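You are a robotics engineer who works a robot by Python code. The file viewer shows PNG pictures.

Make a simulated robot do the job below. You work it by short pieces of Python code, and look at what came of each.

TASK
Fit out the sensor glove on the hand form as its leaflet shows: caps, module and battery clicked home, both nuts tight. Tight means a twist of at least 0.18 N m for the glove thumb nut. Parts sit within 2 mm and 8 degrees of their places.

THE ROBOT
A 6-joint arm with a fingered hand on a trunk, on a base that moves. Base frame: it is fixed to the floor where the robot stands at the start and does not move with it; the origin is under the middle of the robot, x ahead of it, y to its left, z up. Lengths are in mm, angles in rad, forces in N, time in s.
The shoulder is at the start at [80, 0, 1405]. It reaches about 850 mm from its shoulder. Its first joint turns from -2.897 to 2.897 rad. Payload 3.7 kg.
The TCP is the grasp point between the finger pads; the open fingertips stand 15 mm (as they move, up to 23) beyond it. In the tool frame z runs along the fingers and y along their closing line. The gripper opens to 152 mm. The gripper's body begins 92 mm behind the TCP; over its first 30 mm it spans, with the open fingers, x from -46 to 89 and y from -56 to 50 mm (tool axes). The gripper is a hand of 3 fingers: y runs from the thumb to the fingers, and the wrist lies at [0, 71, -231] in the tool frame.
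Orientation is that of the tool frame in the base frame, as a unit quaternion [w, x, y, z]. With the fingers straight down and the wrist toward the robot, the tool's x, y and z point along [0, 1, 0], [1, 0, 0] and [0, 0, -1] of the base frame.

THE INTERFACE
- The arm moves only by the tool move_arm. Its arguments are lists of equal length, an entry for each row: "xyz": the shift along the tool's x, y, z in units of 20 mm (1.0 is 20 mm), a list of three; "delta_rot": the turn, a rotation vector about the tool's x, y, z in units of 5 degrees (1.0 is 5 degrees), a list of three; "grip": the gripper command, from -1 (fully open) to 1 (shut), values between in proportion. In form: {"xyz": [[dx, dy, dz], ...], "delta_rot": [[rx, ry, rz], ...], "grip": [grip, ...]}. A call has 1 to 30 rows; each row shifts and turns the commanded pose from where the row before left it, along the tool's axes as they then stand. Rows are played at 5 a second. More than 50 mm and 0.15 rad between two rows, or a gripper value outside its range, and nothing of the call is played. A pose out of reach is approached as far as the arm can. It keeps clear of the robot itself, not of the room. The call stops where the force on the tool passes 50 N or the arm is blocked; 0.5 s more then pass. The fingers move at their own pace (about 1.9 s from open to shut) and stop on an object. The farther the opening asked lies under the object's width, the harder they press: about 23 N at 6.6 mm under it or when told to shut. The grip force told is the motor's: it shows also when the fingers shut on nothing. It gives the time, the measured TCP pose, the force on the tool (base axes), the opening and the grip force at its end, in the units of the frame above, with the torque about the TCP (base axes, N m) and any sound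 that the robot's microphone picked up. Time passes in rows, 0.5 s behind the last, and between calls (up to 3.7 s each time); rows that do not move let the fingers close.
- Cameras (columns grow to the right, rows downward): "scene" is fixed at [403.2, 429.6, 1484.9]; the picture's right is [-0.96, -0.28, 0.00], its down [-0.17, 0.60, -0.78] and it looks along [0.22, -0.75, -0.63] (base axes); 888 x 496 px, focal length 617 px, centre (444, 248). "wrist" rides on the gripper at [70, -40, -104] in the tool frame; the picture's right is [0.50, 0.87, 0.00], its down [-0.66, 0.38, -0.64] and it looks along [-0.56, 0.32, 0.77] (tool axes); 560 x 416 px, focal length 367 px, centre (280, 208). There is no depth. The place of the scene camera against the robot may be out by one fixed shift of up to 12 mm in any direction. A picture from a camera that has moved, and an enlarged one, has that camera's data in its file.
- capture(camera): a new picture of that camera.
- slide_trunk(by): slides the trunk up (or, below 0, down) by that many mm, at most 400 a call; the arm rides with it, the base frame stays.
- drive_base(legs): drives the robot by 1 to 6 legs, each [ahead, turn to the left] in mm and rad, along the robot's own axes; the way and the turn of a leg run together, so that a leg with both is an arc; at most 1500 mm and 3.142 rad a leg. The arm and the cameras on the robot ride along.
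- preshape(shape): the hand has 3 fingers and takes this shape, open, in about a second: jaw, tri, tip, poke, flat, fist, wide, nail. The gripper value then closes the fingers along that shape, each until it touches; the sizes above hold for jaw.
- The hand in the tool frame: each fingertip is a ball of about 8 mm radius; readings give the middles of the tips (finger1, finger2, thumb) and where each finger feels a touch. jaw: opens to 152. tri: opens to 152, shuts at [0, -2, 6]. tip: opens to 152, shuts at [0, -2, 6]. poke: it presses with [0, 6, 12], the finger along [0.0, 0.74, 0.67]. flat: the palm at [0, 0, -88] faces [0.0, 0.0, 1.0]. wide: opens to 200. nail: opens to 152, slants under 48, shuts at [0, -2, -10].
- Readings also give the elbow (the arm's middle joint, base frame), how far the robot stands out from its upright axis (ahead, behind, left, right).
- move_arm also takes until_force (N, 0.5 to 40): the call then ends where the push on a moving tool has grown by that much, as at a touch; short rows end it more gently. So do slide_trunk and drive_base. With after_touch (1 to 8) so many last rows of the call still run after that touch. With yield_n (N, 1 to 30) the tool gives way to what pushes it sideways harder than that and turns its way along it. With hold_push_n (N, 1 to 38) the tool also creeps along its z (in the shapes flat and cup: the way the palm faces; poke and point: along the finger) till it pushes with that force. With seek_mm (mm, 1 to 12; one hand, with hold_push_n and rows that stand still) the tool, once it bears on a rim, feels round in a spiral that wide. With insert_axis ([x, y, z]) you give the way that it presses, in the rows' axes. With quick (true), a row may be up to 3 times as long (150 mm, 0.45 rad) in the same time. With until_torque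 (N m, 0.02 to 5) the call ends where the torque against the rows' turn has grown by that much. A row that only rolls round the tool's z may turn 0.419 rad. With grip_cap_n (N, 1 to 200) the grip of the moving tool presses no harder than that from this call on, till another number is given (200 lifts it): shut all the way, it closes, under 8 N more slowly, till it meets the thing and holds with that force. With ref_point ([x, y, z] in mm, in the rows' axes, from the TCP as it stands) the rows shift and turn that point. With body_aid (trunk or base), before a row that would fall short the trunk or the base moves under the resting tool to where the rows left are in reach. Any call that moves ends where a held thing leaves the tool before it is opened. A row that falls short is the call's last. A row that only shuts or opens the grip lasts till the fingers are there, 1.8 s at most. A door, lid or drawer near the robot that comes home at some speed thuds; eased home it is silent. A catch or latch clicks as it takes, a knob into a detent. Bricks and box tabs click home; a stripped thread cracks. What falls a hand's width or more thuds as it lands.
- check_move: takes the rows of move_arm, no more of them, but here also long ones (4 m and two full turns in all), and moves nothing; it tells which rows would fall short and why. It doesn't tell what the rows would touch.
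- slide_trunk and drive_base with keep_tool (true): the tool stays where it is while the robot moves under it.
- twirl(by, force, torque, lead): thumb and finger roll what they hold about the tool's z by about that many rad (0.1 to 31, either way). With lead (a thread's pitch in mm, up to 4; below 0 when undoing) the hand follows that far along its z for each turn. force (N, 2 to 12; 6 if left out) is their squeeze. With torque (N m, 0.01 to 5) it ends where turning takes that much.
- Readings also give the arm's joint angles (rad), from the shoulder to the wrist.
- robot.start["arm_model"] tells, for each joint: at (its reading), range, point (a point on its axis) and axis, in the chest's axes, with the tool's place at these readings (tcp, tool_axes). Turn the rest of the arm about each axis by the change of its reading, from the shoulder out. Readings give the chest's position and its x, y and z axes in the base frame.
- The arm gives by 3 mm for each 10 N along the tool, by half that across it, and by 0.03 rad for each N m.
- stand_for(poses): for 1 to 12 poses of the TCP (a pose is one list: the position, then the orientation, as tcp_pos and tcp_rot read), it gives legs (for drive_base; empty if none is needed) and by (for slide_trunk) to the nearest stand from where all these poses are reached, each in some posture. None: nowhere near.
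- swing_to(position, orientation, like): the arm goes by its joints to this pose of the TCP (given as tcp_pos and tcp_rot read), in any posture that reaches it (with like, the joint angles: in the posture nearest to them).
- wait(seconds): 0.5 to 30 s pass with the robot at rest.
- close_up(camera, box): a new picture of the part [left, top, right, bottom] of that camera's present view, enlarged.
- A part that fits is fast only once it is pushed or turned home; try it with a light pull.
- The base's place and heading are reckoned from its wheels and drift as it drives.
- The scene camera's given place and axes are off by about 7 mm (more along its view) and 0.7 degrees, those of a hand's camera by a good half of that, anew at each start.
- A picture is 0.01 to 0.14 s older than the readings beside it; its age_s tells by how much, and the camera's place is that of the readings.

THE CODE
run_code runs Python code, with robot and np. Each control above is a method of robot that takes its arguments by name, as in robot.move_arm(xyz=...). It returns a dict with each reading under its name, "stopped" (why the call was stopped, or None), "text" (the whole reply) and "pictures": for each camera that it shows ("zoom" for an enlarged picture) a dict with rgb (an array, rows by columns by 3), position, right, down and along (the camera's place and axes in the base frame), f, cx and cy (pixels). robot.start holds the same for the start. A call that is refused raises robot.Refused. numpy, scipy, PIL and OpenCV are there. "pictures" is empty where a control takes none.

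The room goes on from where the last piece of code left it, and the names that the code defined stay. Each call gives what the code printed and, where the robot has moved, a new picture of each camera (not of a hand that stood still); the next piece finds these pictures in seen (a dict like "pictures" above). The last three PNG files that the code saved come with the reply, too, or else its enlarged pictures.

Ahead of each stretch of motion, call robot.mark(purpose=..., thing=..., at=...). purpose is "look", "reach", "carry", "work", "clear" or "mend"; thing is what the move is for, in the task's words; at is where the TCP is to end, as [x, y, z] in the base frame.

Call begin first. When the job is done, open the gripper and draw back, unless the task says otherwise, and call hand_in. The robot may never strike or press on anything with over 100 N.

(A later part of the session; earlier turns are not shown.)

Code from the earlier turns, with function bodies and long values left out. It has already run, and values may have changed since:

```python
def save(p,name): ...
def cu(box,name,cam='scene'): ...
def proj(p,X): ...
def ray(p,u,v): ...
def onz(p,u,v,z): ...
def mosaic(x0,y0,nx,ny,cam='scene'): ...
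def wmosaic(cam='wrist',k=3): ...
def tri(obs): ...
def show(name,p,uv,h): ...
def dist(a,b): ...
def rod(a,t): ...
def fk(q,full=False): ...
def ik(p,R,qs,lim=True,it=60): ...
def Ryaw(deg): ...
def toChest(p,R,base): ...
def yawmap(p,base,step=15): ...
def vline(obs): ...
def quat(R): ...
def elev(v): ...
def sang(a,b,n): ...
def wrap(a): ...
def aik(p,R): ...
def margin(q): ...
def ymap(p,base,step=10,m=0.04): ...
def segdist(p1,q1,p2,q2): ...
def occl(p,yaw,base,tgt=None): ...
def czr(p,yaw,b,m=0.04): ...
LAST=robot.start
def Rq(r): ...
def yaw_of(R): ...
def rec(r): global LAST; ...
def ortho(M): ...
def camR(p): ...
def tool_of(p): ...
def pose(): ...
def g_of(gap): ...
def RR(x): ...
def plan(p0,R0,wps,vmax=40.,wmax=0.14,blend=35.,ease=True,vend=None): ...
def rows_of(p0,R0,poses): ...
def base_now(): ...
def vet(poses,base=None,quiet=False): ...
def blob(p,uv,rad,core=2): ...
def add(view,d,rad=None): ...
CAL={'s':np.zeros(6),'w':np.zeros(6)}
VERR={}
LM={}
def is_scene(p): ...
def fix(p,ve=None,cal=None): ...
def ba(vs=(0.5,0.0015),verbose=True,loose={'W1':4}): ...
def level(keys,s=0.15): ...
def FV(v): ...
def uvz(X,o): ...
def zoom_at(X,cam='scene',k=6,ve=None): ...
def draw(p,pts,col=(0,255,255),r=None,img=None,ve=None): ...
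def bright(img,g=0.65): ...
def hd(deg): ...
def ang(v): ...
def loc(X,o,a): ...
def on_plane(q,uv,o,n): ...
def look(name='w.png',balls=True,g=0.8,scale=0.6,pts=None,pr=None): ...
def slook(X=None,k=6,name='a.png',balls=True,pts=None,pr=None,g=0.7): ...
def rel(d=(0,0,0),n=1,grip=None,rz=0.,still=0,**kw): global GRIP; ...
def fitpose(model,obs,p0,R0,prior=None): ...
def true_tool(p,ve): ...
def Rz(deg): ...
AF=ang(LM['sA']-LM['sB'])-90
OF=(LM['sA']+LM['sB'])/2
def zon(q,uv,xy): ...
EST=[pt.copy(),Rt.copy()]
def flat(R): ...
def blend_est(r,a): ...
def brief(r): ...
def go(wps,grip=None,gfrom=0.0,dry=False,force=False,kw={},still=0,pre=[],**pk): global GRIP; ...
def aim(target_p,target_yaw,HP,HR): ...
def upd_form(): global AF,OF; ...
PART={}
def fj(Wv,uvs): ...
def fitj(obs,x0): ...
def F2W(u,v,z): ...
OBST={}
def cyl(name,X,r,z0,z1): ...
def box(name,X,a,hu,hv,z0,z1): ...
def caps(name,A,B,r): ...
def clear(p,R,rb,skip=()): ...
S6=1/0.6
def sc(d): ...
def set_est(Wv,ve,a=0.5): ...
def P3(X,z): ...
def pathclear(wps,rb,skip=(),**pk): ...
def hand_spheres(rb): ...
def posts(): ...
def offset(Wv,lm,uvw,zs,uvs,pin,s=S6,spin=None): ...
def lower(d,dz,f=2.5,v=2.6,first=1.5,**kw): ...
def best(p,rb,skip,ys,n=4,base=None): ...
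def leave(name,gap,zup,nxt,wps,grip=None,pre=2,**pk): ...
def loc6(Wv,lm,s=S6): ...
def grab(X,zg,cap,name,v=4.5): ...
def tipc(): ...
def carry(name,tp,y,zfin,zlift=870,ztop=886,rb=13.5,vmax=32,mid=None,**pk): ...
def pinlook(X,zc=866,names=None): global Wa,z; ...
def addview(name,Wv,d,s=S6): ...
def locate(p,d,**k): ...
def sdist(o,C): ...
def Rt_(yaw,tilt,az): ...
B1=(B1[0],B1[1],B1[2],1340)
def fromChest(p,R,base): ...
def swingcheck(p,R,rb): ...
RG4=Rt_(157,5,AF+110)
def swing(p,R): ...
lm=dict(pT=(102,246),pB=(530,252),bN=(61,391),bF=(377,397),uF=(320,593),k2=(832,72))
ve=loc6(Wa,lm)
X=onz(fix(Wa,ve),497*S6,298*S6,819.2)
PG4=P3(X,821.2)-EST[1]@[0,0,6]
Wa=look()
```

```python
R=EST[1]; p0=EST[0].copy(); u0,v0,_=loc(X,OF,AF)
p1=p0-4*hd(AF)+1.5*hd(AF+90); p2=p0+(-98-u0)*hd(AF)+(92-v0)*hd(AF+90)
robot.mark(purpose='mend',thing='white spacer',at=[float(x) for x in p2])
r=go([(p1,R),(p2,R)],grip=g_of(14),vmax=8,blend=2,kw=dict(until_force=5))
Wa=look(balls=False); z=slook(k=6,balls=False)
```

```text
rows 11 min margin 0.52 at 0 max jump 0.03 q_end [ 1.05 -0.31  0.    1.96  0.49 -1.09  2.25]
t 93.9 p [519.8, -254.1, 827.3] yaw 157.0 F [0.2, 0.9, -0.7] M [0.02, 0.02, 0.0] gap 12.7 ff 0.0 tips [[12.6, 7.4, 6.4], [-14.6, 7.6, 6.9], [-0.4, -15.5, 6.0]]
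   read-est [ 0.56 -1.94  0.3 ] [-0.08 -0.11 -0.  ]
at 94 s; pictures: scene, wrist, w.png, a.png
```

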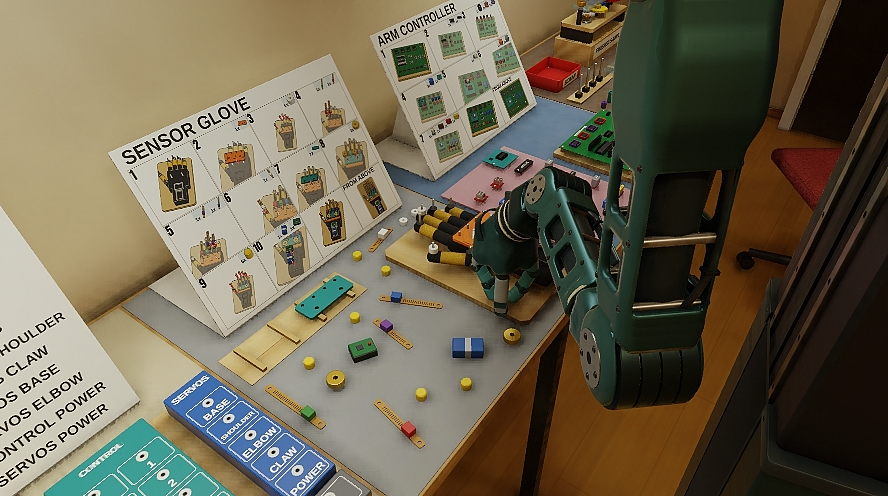

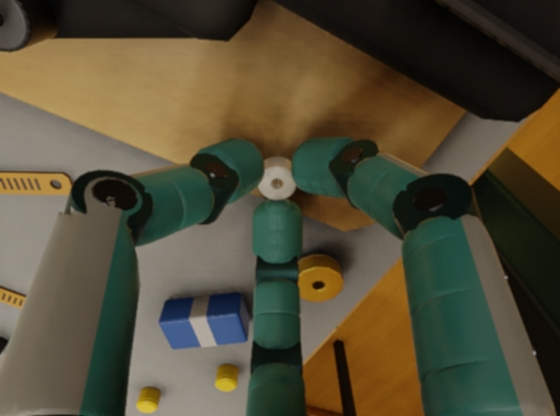

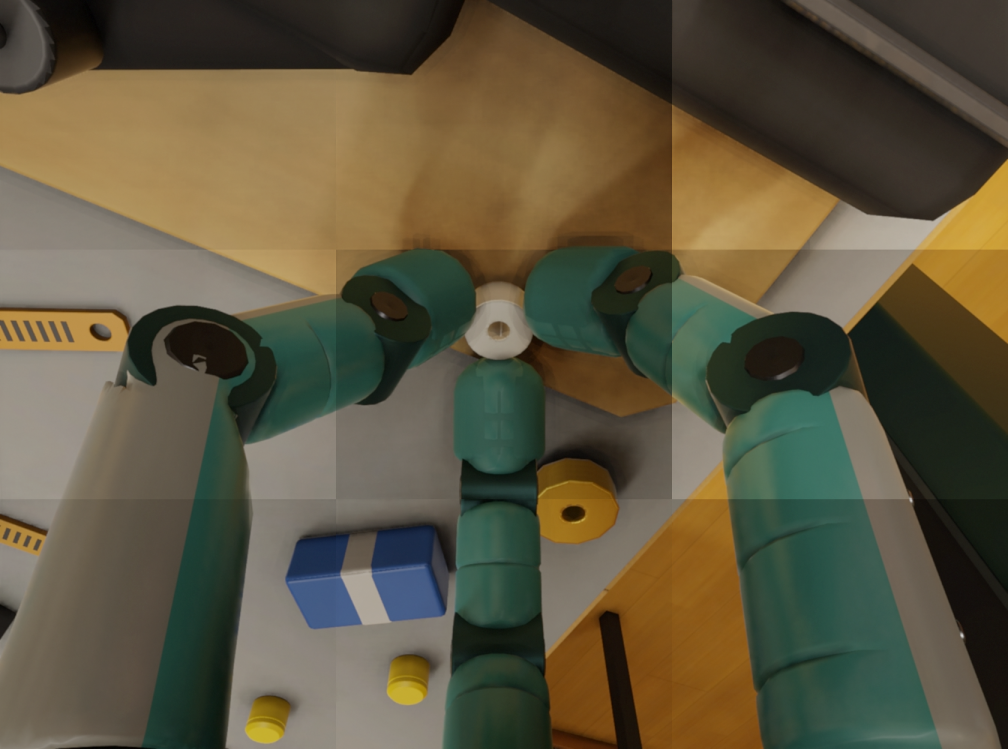

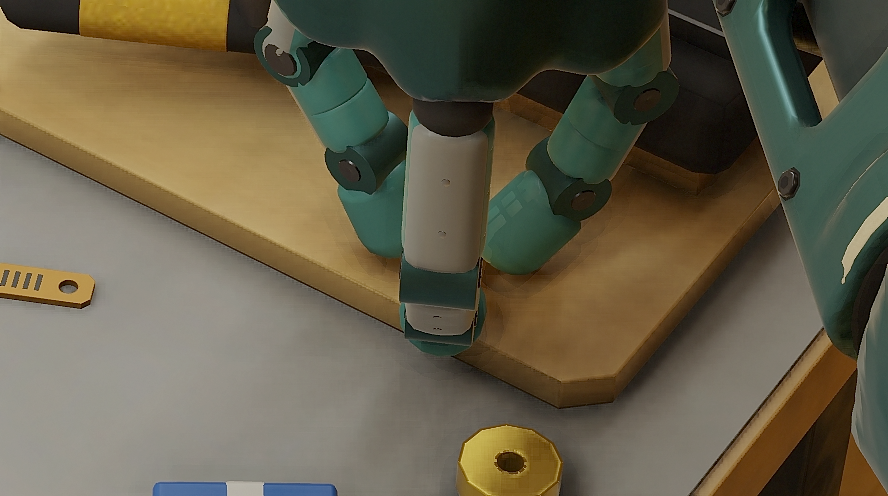

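```python
ve=loc6(Wa,dict(bF=(100,331),n2=(573,513)))
X=onz(fix(Wa,ve),498*S6,329*S6,819.2); PART['sp4']=X; print(X,loc(X,OF,AF)); cyl('sp4',X,7.6,810,819.3)
SA=F2W(170,-44,0); SB=F2W(176,-67,0)
def mg(p,R,cz): b=base_now(); return round(float(margin(aik(*toChest(p,RR(R),(b[0],b[1],b[2],cz))))),2)
for cz in (1405,1360,1345,1330,1310):
    print(cz,[mg(p,y,cz) for p,y in [(P3(LM['sp1'],816),157),(P3(LM['sp1'],895),157),(P3(SB,816),142),(P3(SB,798),136),(P3(SA,798),146),(P3(X,809),144),(P3(X,895),144),(P3(LM['pR'],848),186),(P3(LM['pR'],880),186),(P3(LM['pL'],848),152),(P3(LM['pI'],848),160)]])
SHAPE='nail'; cyl('B',SB,7.6,800,808.3)
print('A',best(P3(SA,800),17.5,('sp1','sp2'),range(130,170,2),3,base=B1)); OBST.pop('B'); print('B',best(P3(SB,800),17.5,('sp1','sp2'),range(130,170,2),3,base=B1))
SHAPE='tip'; cyl('B',SB,7.6,800,808.3); print([(y,)+clear(P3(SA,816.5),Ryaw(y),18,('sp1','sp2')) for y in (140,144,148)]); OBST.pop('B')
for v,y in [(-28,157),(-35,154),(-45,150),(-55,146),(-67,142)]: print(v,clear(F2W(np.interp(-v,[28,45,67],[165,166,176]),v,816.5),Ryaw(y),15,('sp1',)),end=' ')
print([ (zz,clear(P3(LM['sp1'],zz),Ryaw(157),17.5,('sp1',))) for zz in (820,830,840,860,880)])
```

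```text
locate worst px 0.1
tool [ 521.07 -252.71  827.04] yaw 157.10 [ 0.09 -4.95] | est was [-0.56  0.8  -0.28] 157.02 [-0.03 -4.94]
[ 520.88 -254.1   819.2 ] [-97.02  90.28 819.2 ]
1405 [-1.0, 0.51, -1.0, -1.0, -1.0, 0.48, 0.35, 0.75, 0.65, 0.54, 0.51]
1360 [0.58, 0.44, 0.35, -1.0, 0.41, 0.41, 0.24, 0.61, 0.51, 0.46, 0.44]
1345 [0.55, 0.42, 0.3, 0.17, 0.37, 0.39, 0.19, 0.56, 0.47, 0.44, 0.42]
1330 [0.51, 0.4, 0.27, 0.13, 0.33, 0.37, 0.15, 0.52, 0.43, 0.42, 0.4]
1310 [0.48, 0.38, 0.24, 0.11, 0.3, 0.34, 0.1, 0.46, 0.37, 0.39, 0.38]
A [(148, 2.1, 'leaflet'), (146, 1.7, 'board'), (150, 1.1, 'leaflet')]
B [(134, 4.3, 'pink'), (136, 3.3, 'pink'), (138, 2.4, 'pink')]
[(140, 3.2, 'B'), (144, 4.5, 'B'), (148, 4.0, 'leaflet')]
-28 (1.8, 'sp2') -35 (1.9, 'leaflet') -45 (5.7, 'board') -55 (11.7, 'board') -67 (10.9, 'pink') [(820, (1.9, 'leaflet')), (830, (6.9, 'leaflet')), (840, (11.4, 'spM')), (860, (18.1, 'spM')), (880, (28.3, 'spM'))]
at 94 s; pictures: none, as the robot has not moved
```

```python
SA=F2W(171,-46,0); SB=F2W(177,-69,0)
robot.mark(purpose='clear',thing='white spacer',at=[float(x) for x in P3(EST[0],880)])
r=rel(grip=g_of(19))
X=LM['sp1']; robot.mark(purpose='reach',thing='white spacer',at=[X[0],X[1],817])
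wps=[(P3(EST[0]+[0,4,0],888),EST[1]),(P3(0.5*(EST[0]+X),903),157),(P3(X,889),157)]
print(pathclear(wps,17.5,('sp4','board'),blend=25))
r=go(wps,vmax=34,blend=25)
def trunk(by,**kw):
    r=rec(robot.slide_trunk(by=by,**kw)); EST[0]=EST[0]+[0,0,0 if kw.get('keep_tool') else by]; blend_est(r,0.3); print(r['chest position']); return r
r=trunk(-60)
Wa=look(pts=[LM['sp1'],LM['sp2']]); z=slook(k=6,pts=[LM['sp1'],LM['sp2']])
```

```text
t 94.5 p [519.9, -254.3, 827.3] yaw 157.1 F [0.3, -0.7, 0.1] M [0.01, 0.0, -0.02] gap 17.5 ff 0.1 tips [[15.2, 9.0, 6.9], [-15.2, 9.7, 5.7], [0.1, -18.2, 6.1]]
   > mean force: [0.2, -0.1, 0.59]
(11.6, 'pM', 78)
rows 13 min margin 0.41 at 2 max jump 0.19 q_end [ 0.83  0.62  0.    0.98  0.4  -1.02  2.49]
t 97.6 p [728.9, -451.9, 888.7] yaw 156.9 F [-0.4, 0.0, 0.0] M [-0.02, -0.01, 0.01] gap 17.7 ff 0.0 tips [[15.2, 9.0, 6.9], [-15.2, 9.7, 5.7], [0.1, -18.2, 6.1]]
   read-est [ 0.13  0.18 -1.09] [ 0.09  0.14 -0.05]
t 98.9 p [726.8, -452.5, 829.8] yaw 156.9 F [0.0, -0.1, -1.6] M [0.03, -0.01, 0.02] gap 17.7 ff 0.0 tips [[15.2, 9.0, 6.9], [-15.2, 9.7, 5.7], [0.1, -18.2, 6.1]]
   read-est [-0.63 -0.4   0.78] [-0.04 -0.   -0.09]
[297.7, -18.2, 1345.6]
at 99 s; pictures: scene, wrist, w.png, a.png
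```

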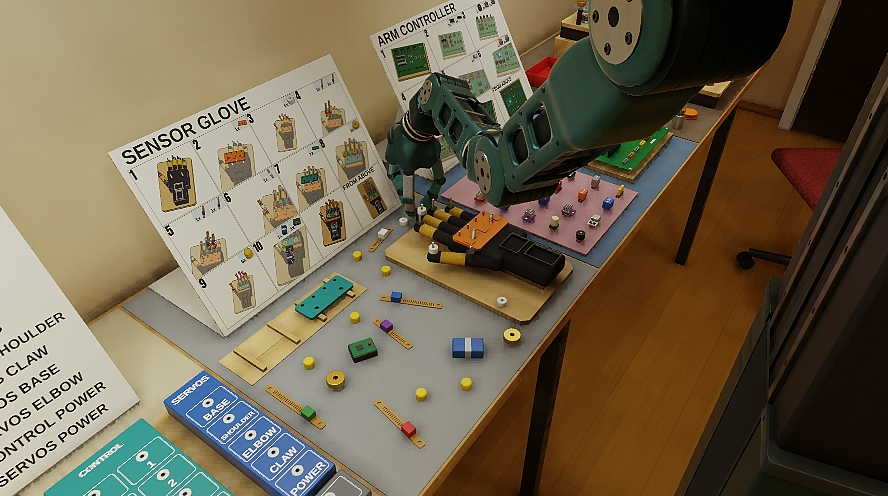

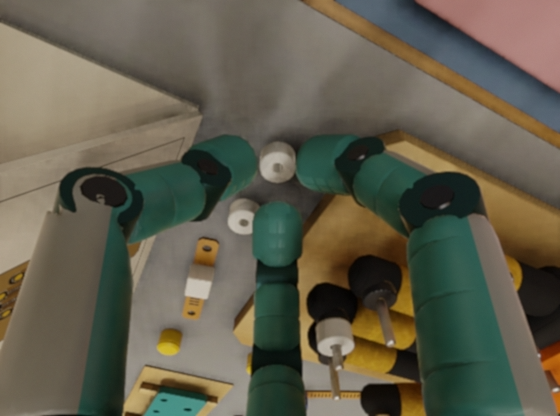

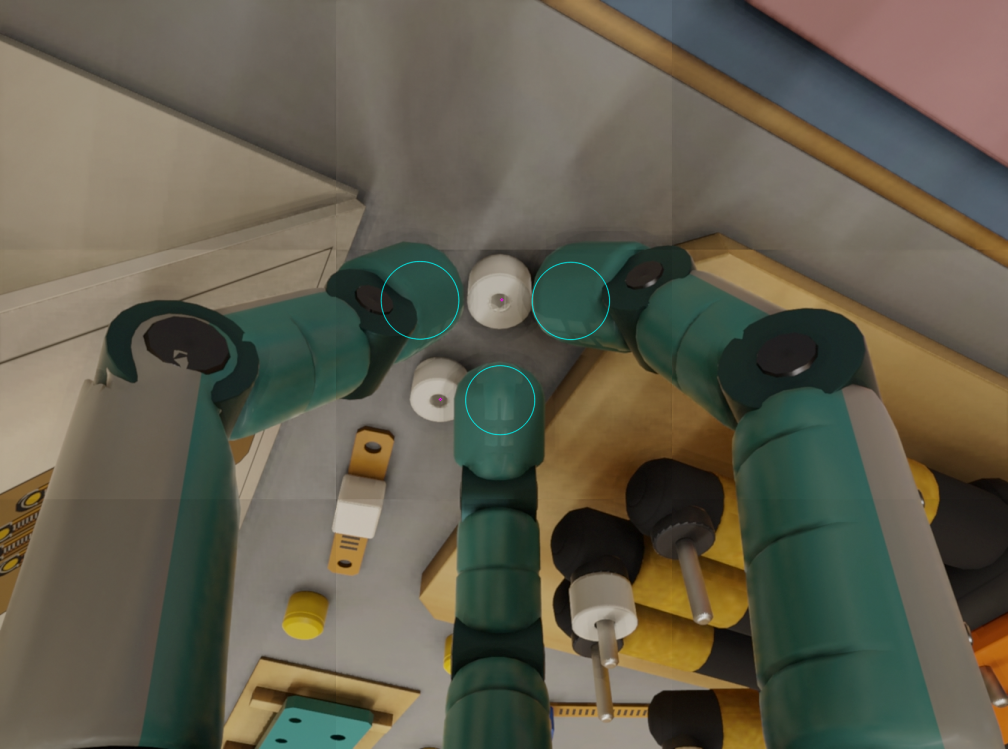

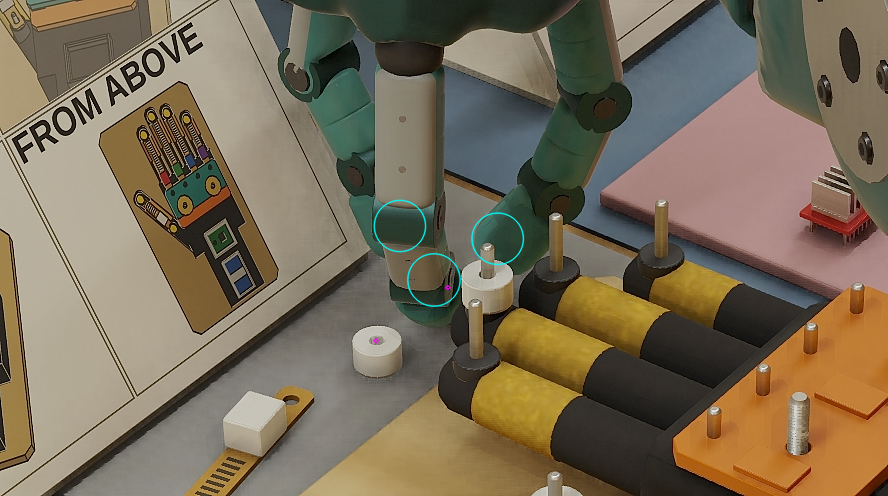

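```python
lm=dict(sp1=(500,301),sp2=(438,400),wN=(372,447),wF=(345,563),pR=(703,618),pM=(611,662),pI=(606,716),l0=(332,247),tB=(338,737),t4=(295,720),bc2=(264,657),bc1=(420,691))
addview('W22',Wa,lm); ba(verbose=False); upd_form(); posts(); print(CAL['w'][:3],VERR['W22'][:3])
ve=loc6(Wa,lm); X=LM['sp1']; print(X)
r=go([(P3(X,825),157),(P3(X,816.8),157)],vmax=2.6,ease=False,blend=1,kw=dict(until_force=2))
if not r['stopped']:
    robot.mark(purpose='carry',thing='white spacer',at=[SB[0],SB[1],816.8])
    r=go([(F2W(165.5,-44,816.8),150),(P3(SB,816.8),143)],grip=g_of(14),vmax=7,wmax=0.06,blend=8,kw=dict(until_force=5))
Wa=look(balls=False,pts=[P3(SB,808.2)])
```

```text
[ 1.16 -0.55 -5.97] [-0.26 -0.08 -0.14]
locate worst px 1.3
tool [ 729.94 -452.44  828.75] yaw 156.94 [0.04 0.06] | est was [-1.    0.29  0.05] 156.95 [-0.05  0.02]
[ 729.08 -451.92  808.25]
rows 5 min margin 0.52 at 0 max jump 0.01 q_end [ 0.83  0.63  0.    0.91  0.42 -0.96  2.46]
t 100.3 p [727.2, -451.9, 815.8] yaw 156.9 F [0.2, 0.3, 0.3] M [0.0, 0.01, 0.03] gap 17.7 ff 0.0 tips [[15.2, 9.0, 6.9], [-15.2, 9.7, 5.7], [0.1, -18.2, 6.1]]
   > touch: [[14.3, 7.9, 15.7], -, -]
   read-est [-1.5   0.08 -0.98] [-0.06  0.12 -0.08]
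rows 9 min margin 0.34 at 8 max jump 0.06 q_end [ 0.85  0.78  0.    0.61  0.3  -0.74  2.66]
t 102.6 p [726.0, -494.3, 817.5] yaw 143.1 F [0.4, -1.0, -0.4] M [-0.02, 0.0, 0.0] gap 13.6 ff 0.1 tips [[14.1, 7.7, 5.8], [-13.1, 7.7, 5.9], [0.5, -16.1, 5.7]]
   read-est [-1.12  0.57  0.93] [-0.04 -0.09  0.15]
at 103 s; pictures: scene, wrist, w.png
```

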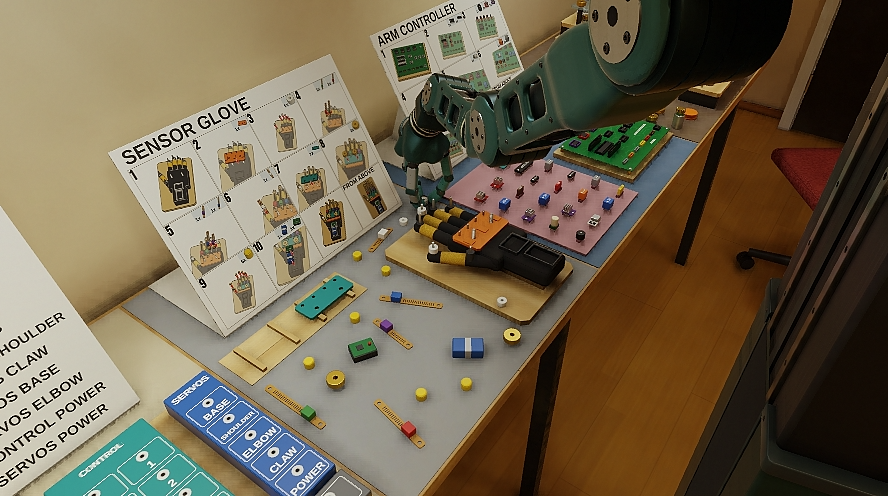

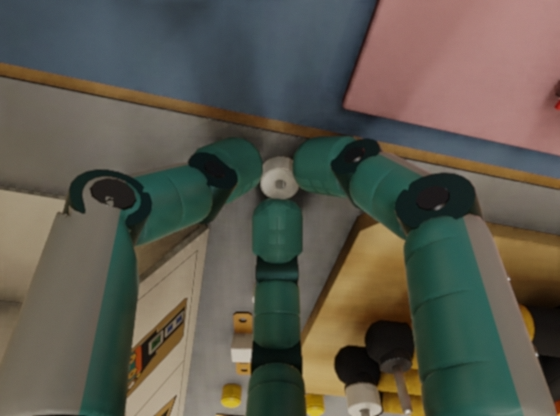

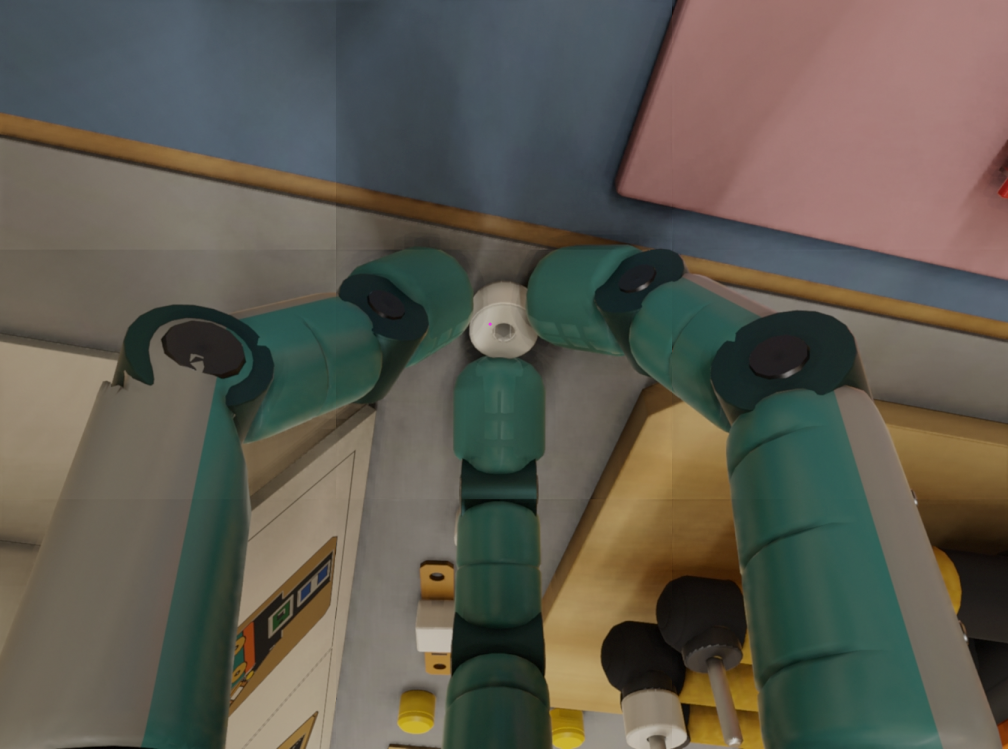

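```python
ve=loc6(Wa,dict(wN=(437,576),wF=(440,666),l0=(355,451),l1=(331,649),pR=(732,738)))
X=onz(fix(Wa,ve),504*S6,331*S6,808.25); PART['sp1']=X; print(X,loc(X,OF,AF)); cyl('sp1',X,7.6,800,808.3)
X=LM['sp2']
robot.mark(purpose='clear',thing='white spacer',at=[float(x) for x in P3(EST[0],829)])
r=rel(grip=g_of(19))
robot.mark(purpose='reach',thing='white spacer',at=[X[0],X[1],817])
wps=[(P3(EST[0],830),143),(F2W(167,-35,831),143),(P3(X,831),143),(P3(X,826),143)]
print(pathclear(wps,17.5,('sp1','sp2'),blend=5))
r=go(wps,vmax=17,blend=5)
Wa=look(balls=False,pts=[LM['sp2']])
```

```text
locate worst px 1.8
tool [ 726.85 -495.1   818.17] yaw 143.10 [-0.08 -0.06] | est was [ 0.06  0.3  -1.28] 143.02 [ 0.01 -0.  ]
[ 725.27 -493.4   808.25] [174.8  -68.44 808.25]
t 103.1 p [726.0, -494.4, 817.6] yaw 143.1 F [-0.1, -0.2, -0.5] M [-0.01, 0.01, 0.01] gap 17.2 ff 0.1 tips [[14.9, 8.7, 6.6], [-15.3, 9.2, 6.3], [0.5, -17.8, 6.9]]
   > mean force: [0.1, -0.16, -0.07]
(5.6, 'leaflet', 23)
rows 8 min margin 0.10 at 6 max jump 0.12 q_end [ 0.74  0.53  0.    1.13  0.16 -0.98  2.9 ]
t 105.0 p [742.5, -418.9, 823.1] yaw 143.1 F [-0.2, 0.0, -0.1] M [0.01, 0.0, 0.05] gap 17.5 ff 0.1 tips [[14.9, 8.7, 6.6], [-15.3, 9.2, 6.3], [0.5, -17.8, 6.9]]
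   read-est [ 1.02 -0.08 -2.83] [-0.07 -0.05  0.14]
at 105 s; pictures: scene, wrist, w.png
```

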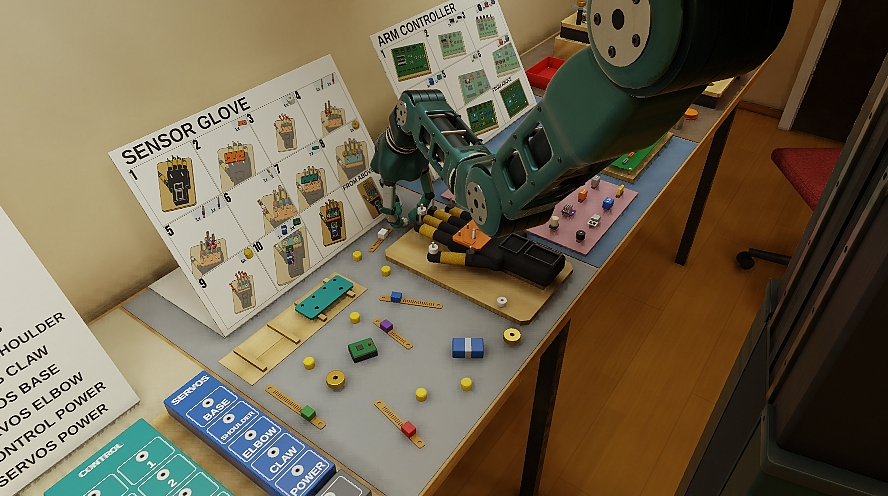

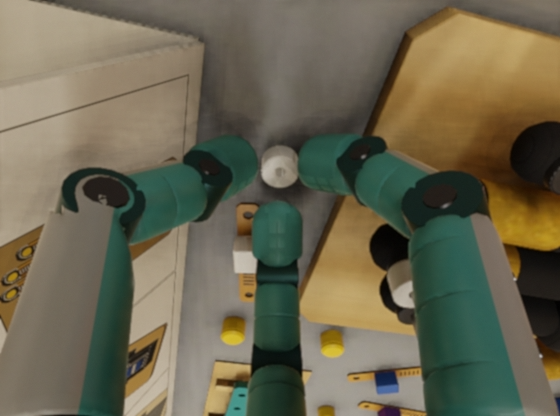

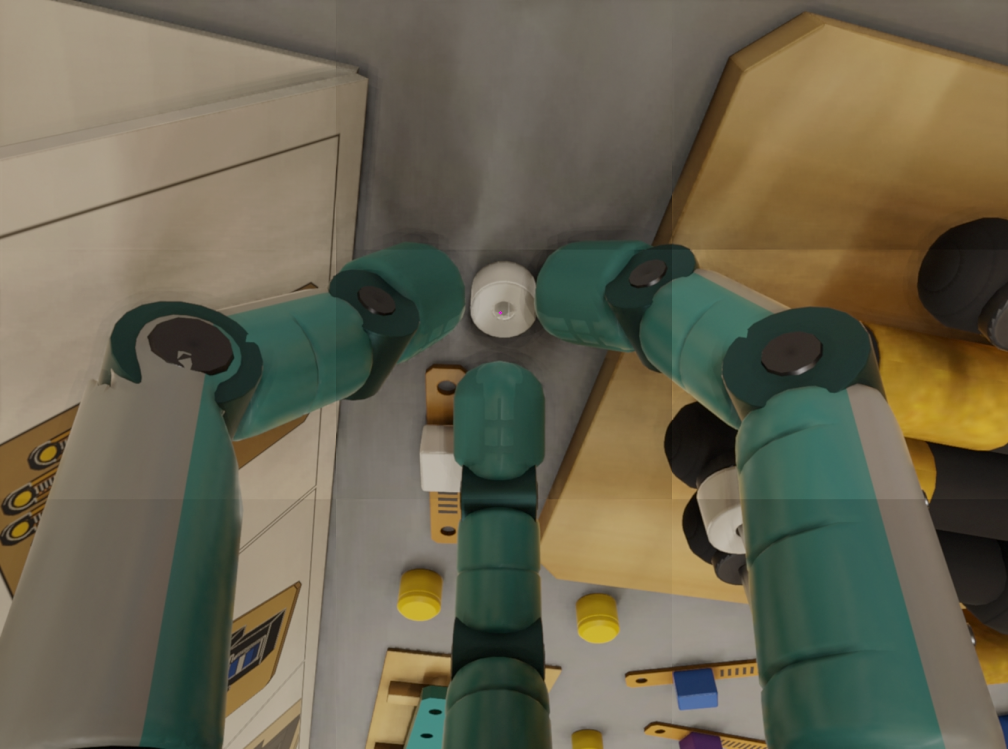

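```python
ve=loc6(Wa,dict(sp2=(504,311),wN=(446,387),wF=(448,530),l0=(339,135),l1=(316,488),bc2=(387,648),bc1=(561,667),bN=(643,680),uN=(661,731),t4=(435,712)))
X=LM['sp2']
r=go([(P3(X,min(EST[0][2]-1,822)),143),(P3(X,817.3),143)],vmax=2.4,ease=False,blend=1,kw=dict(until_force=2))
if not r['stopped']:
    robot.mark(purpose='carry',thing='white spacer',at=[SA[0],SA[1],817])
    r=go([(F2W(165.8,-28,817),144),(F2W(172,-46.5,816.8),145)],grip=g_of(14),vmax=8,wmax=0.06,blend=8,kw=dict(until_force=5))
Wa=look(balls=False,pts=[P3(SA,808.2),PART['sp1']])
```

```text
locate worst px 5.0
tool [ 743.   -418.88  823.29] yaw 143.24 [0.16 0.18] | est was [-1.23 -0.2   1.58] 143.05 [ 0.02 -0.03]
rows 3 min margin 0.11 at 0 max jump 0.01 q_end [ 0.74  0.53  0.    1.1   0.16 -0.94  2.89]
t 105.9 p [739.5, -419.6, 818.8] yaw 142.7 F [-1.3, 0.1, -0.9] M [-0.02, 0.04, 0.0] gap 17.5 ff 0.0 tips [[14.9, 8.7, 6.6], [-15.3, 9.2, 6.3], [0.5, -17.8, 6.9]]
   read-est [-2.04 -0.18  1.55] [-0.05 -0.03 -0.3 ]
rows 9 min margin 0.12 at 0 max jump 0.05 q_end [ 0.83  0.68  0.    0.81  0.28 -0.84  2.69]
t 107.5 p [734.5, -434.2, 820.4] yaw 143.1 F [-0.9, -1.2, 3.4] M [0.0, 0.03, 0.04] gap 12.8 ff 4.1 tips [[8.4, 4.7, 4.2], [-8.8, 4.7, 3.5], [0.0, -10.8, 4.4]]
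   > touch: [[4.8, 4.1, 11.1], [-6.6, 4.4, 12.2], [-0.7, -8.6, 11.8]]
   > stopped in row 4: the force on the tool changed by as much as was asked; the commanded pose now lies on the row's line, as far along as the tool got
   read-est [-1.2   0.36  3.12] [-0.19 -0.   -0.28]
at 108 s; pictures: scene, wrist, w.png
```

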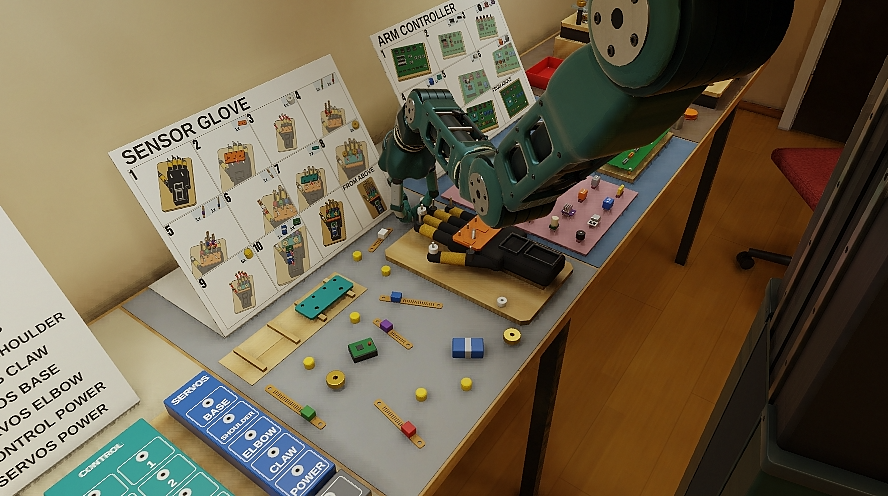

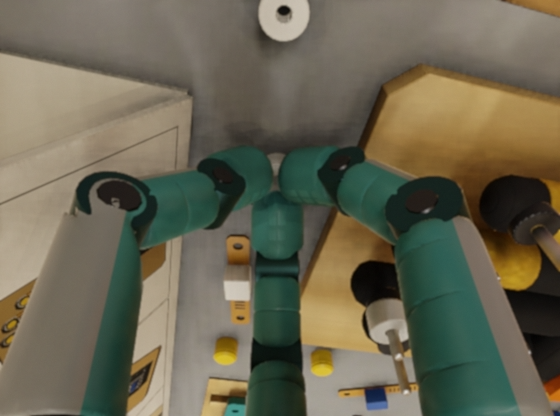

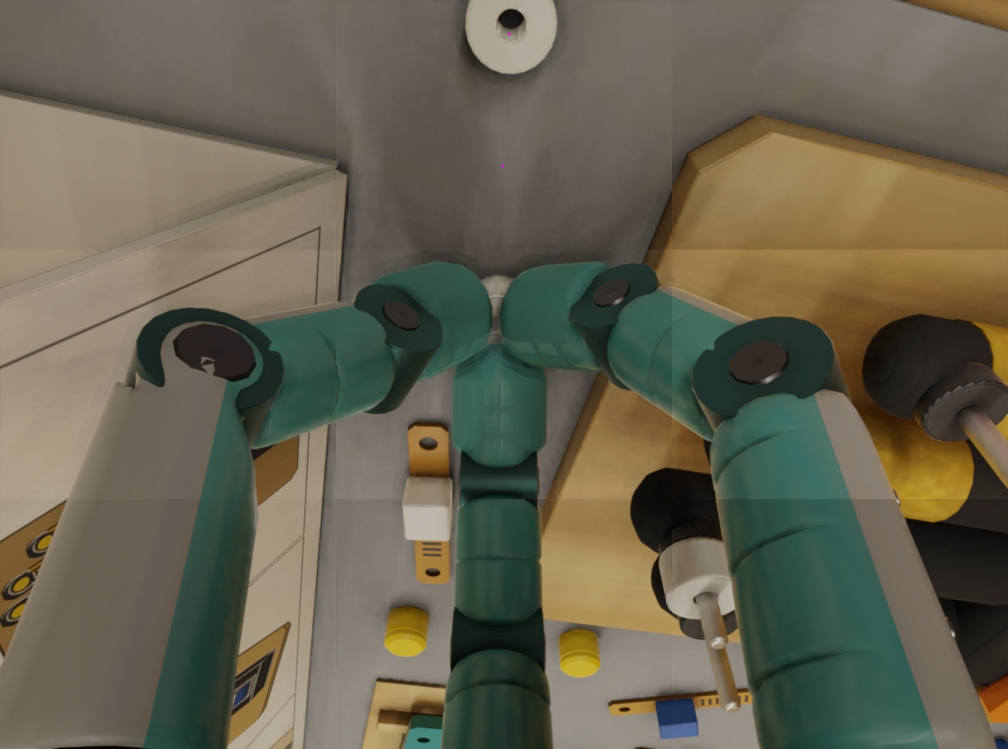

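```python
ve=loc6(Wa,dict(wN=(428,443),wF=(433,572),l0=(320,228),l1=(304,537),bc2=(378,679),bN=(625,709),pM=(718,642),pI=(732,706)))
robot.mark(purpose='mend',thing='white spacer',at=[SA[0],SA[1],817])
r=rel(grip=g_of(18))
p=pose()[0]; print(p)
r=go([(P3(EST[0],EST[0][2]-5),EST[1])],vmax=1.3,ease=False,kw=dict(until_force=1.5))
Wa=look(balls=False,pts=[P3(SA,808.2),PART['sp1']])
```

```text
locate worst px 2.2
tool [ 735.31 -435.16  819.92] yaw 143.21 [ 0.21 -0.12] | est was [ 0.2  -0.47 -2.38] 143.43 [ 0.   -0.02]
t 108.3 p [732.8, -435.0, 817.7] yaw 143.3 F [0.9, 0.3, -0.4] M [-0.01, -0.02, 0.01] gap 18.4 ff 0.0 tips [[15.5, 9.3, 6.1], [-15.3, 9.1, 6.0], [0.3, -17.1, 5.4]]
   > mean force: [0.07, -0.66, 1.84]
[ 734.06 -433.8   815.67]
rows 4 min margin 0.16 at 0 max jump 0.01 q_end [ 0.77  0.56  0.    1.03  0.2  -0.91  2.83]
t 109.5 p [733.1, -434.8, 815.5] yaw 143.1 F [0.4, -0.1, -0.2] M [0.02, 0.01, 0.0] gap 19.2 ff 0.0 tips [[15.5, 9.3, 6.1], [-15.3, 9.1, 6.0], [0.3, -17.1, 5.4]]
   > stopped in row 3: the force on the tool changed by as much as was asked; the commanded pose now lies on the row's line, as far along as the tool got
   read-est [-1.99  1.17  0.  ] [ 0.05  0.07 -0.15]
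at 110 s; pictures: scene, wrist, w.png
```

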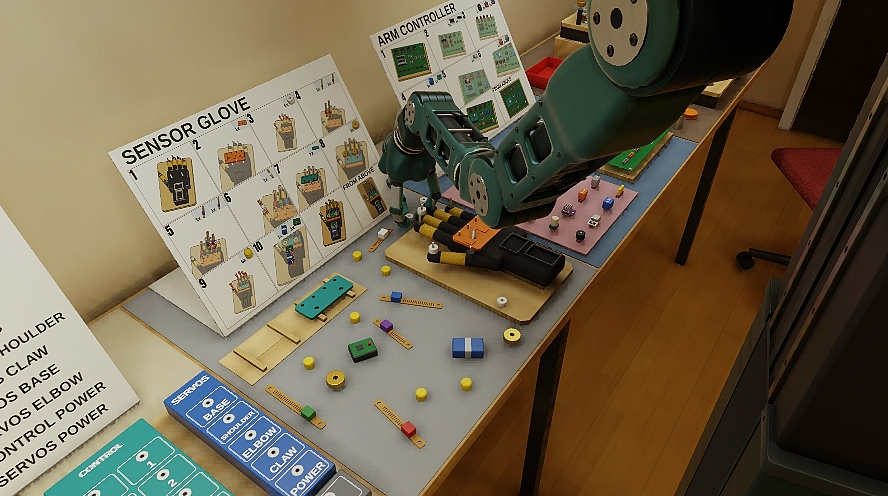

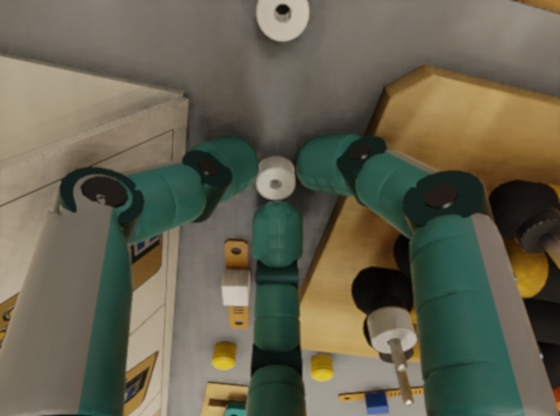

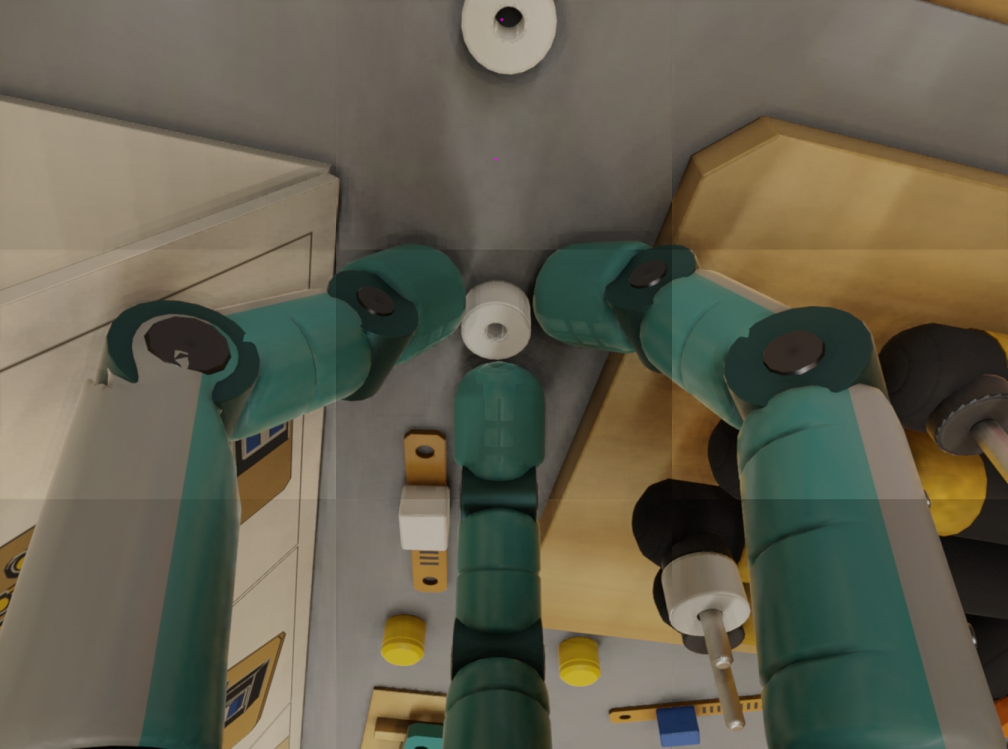

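```python
ve=loc6(Wa,dict(wN=(424,451),wF=(430,580),l0=(311,233),l1=(298,546),bc2=(374,687),bN=(625,716),pM=(724,661),pI=(737,723)))
zz=EST[0][2]+0.7
robot.mark(purpose='carry',thing='white spacer',at=[SA[0],SA[1],zz])
r=go([(F2W(166.5,-30,zz),144),(F2W(172,-47.5,zz),145)],vmax=7,wmax=0.06,blend=8,kw=dict(until_force=5))
Wa=look(balls=False,pts=[P3(SA,808.2),PART['sp1']])
```

```text
locate worst px 3.1
tool [ 735.07 -433.72  815.48] yaw 143.26 [0.02 0.14] | est was [ 0.04 -1.31  0.06] 143.31 [ 0.1  -0.07]
rows 8 min margin 0.17 at 0 max jump 0.05 q_end [ 0.83  0.68  0.    0.8   0.29 -0.84  2.69]
t 111.7 p [729.3, -473.3, 816.7] yaw 144.9 F [-1.2, -0.1, 0.7] M [0.01, -0.01, -0.01] gap 19.0 ff 0.0 tips [[15.5, 9.3, 6.1], [-15.3, 9.1, 6.0], [0.3, -17.1, 5.4]]
   > touch: [-, -, [0.0, -19.4, 15.3]]
   read-est [-0.53 -0.1  -0.22] [ 0.07 -0.09 -0.16]
at 112 s; pictures: scene, wrist, w.png
```

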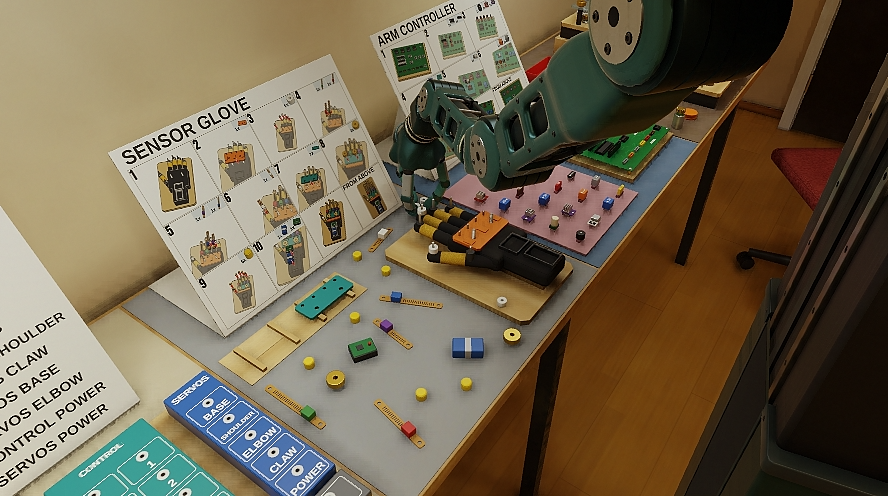

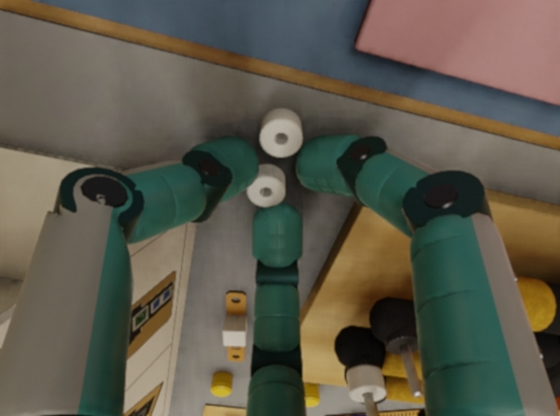

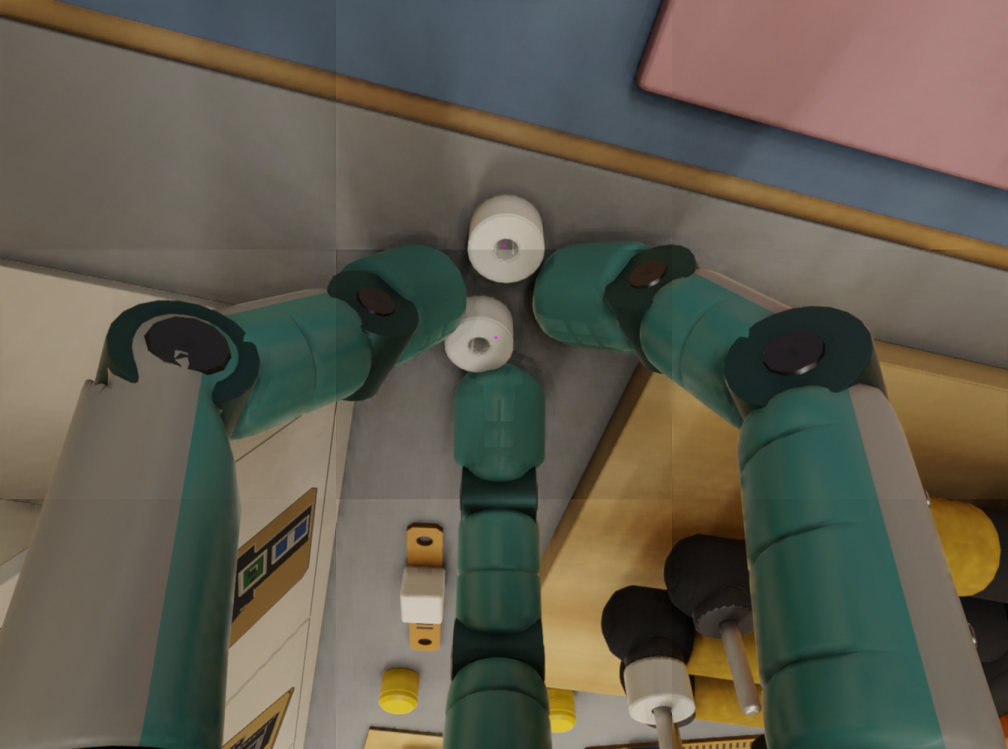

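```python
ve=loc6(Wa,dict(wN=(425,541),wF=(425,642),pR=(751,708)))
for k,uv in dict(sp2=(479,345),sp1=(506,249)).items():
    X=onz(fix(Wa,ve),uv[0]*S6,uv[1]*S6,808.25); PART[k]=X; print(k,X,loc(X,OF,AF)); cyl(k,X,7.6,800,808.3)
SHAPE='nail'; cyl('spR',LM['pR'],7.6,847,856)
bA=best(P3(PART['sp2'],799),17.5,('sp2',),range(130,170,2),3); bB=best(P3(PART['sp1'],799),17.5,('sp1','sp2'),range(130,170,2),3); print(bA,bB)
OBST.pop('spR'); X=PART['sp4']; b4=best(P3(X,809.5),17.5,('sp4','board'),range(130,170,2),3); print(b4)
SHAPE='tip'
if bA[0][1]>-1.5:
    robot.mark(purpose='clear',thing='white spacer',at=[float(x) for x in P3(EST[0],885)])
    r=go([(P3(EST[0]+1.5*hd(AF+40),828),EST[1])],vmax=7)
    robot.mark(purpose='reach',thing='white spacer',at=[X[0],X[1],809.5])
    r=go([(P3(EST[0]-8*hd(AF),890),146),(P3(0.5*(EST[0]+X),905),146),(P3(X+[12,-6,0],902),144)],vmax=36,blend=25)
    print(min(clear(EST[0]-[0,0,8],EST[1],rb) for rb in (20,40,60,84)))
    r=rec(robot.preshape(shape='nail')); GRIP=-1; SHAPE='nail'
    r=go([(P3(X,872),b4[0][0]),(P3(X,824),b4[0][0])],pre=[g_of(20)],vmax=16,blend=15)
    Wa=look(balls=False,pts=[X])
```

```text
locate worst px 1.2
tool [ 729.7  -473.98  816.12] yaw 144.74 [ 0.09 -0.03] | est was [-0.23  1.27  0.04] 144.98 [0.01 0.01]
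sp2 [ 733.79 -470.49  808.25] [175.29 -44.01 808.25]
sp1 [ 725.86 -493.67  808.25] [175.45 -68.5  808.25]
[(140, 1.3, 'sp1'), (142, 0.6, 'sp1'), (138, 0.4, 'board')] [(134, 2.8, 'pink'), (136, 1.7, 'pink'), (138, 0.8, 'pink')]
[(144, 7.9, 'cuff'), (142, 6.9, 'fT'), (146, 6.5, 'cuff')]
rows 2 min margin 0.29 at 1 max jump 0.03 q_end [ 0.83  0.68  0.    0.85  0.27 -0.88  2.71]
t 112.8 p [731.0, -471.8, 827.5] yaw 144.7 F [0.8, 0.3, 0.6] M [0.0, 0.01, 0.0] gap 19.0 ff 0.0 tips [[15.5, 9.3, 6.1], [-15.3, 9.1, 6.0], [0.3, -17.1, 5.4]]
   read-est [-0.31  1.16 -0.76] [-0.02 -0.04 -0.13]
rows 12 min margin 0.20 at 7 max jump 0.20 q_end [ 0.98 -0.15  0.    2.36  0.29 -1.57  2.77]
t 115.7 p [530.2, -257.2, 901.6] yaw 144.3 F [-0.2, 0.0, -0.1] M [0.03, 0.0, -0.02] gap 19.0 ff 0.1 tips [[15.5, 9.3, 6.1], [-15.3, 9.1, 6.0], [1.0, -18.0, 6.0]]
   read-est [-2.26  2.79  0.38] [-0.22  0.01  0.31]
(14.9, 'pB')
t 116.6 p [530.2, -257.6, 901.7] yaw 144.3 F [0.1, 0.0, 0.4] M [0.0, -0.02, -0.03] gap 143.3 ff 0.1 tips [[71.8, 41.8, 6.7], [-71.7, 42.4, 6.7], [0.2, -83.1, 6.6]]
rows 7 min margin 0.21 at 0 max jump 0.06 q_end [ 1.02 -0.26  0.    2.15  0.33 -1.27  2.64]
t 121.0 p [518.7, -254.5, 825.1] yaw 144.3 F [-0.7, 1.0, -0.5] M [0.0, 0.02, 0.01] gap 20.2 ff 0.0 tips [[14.1, 8.9, -10.1], [-15.5, 9.0, -9.7], [-1.2, -18.5, -9.5]]
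   read-est [-1.98 -0.11  1.57] [-0.16  0.11  0.26]
at 121 s; pictures: scene, wrist, w.png
```

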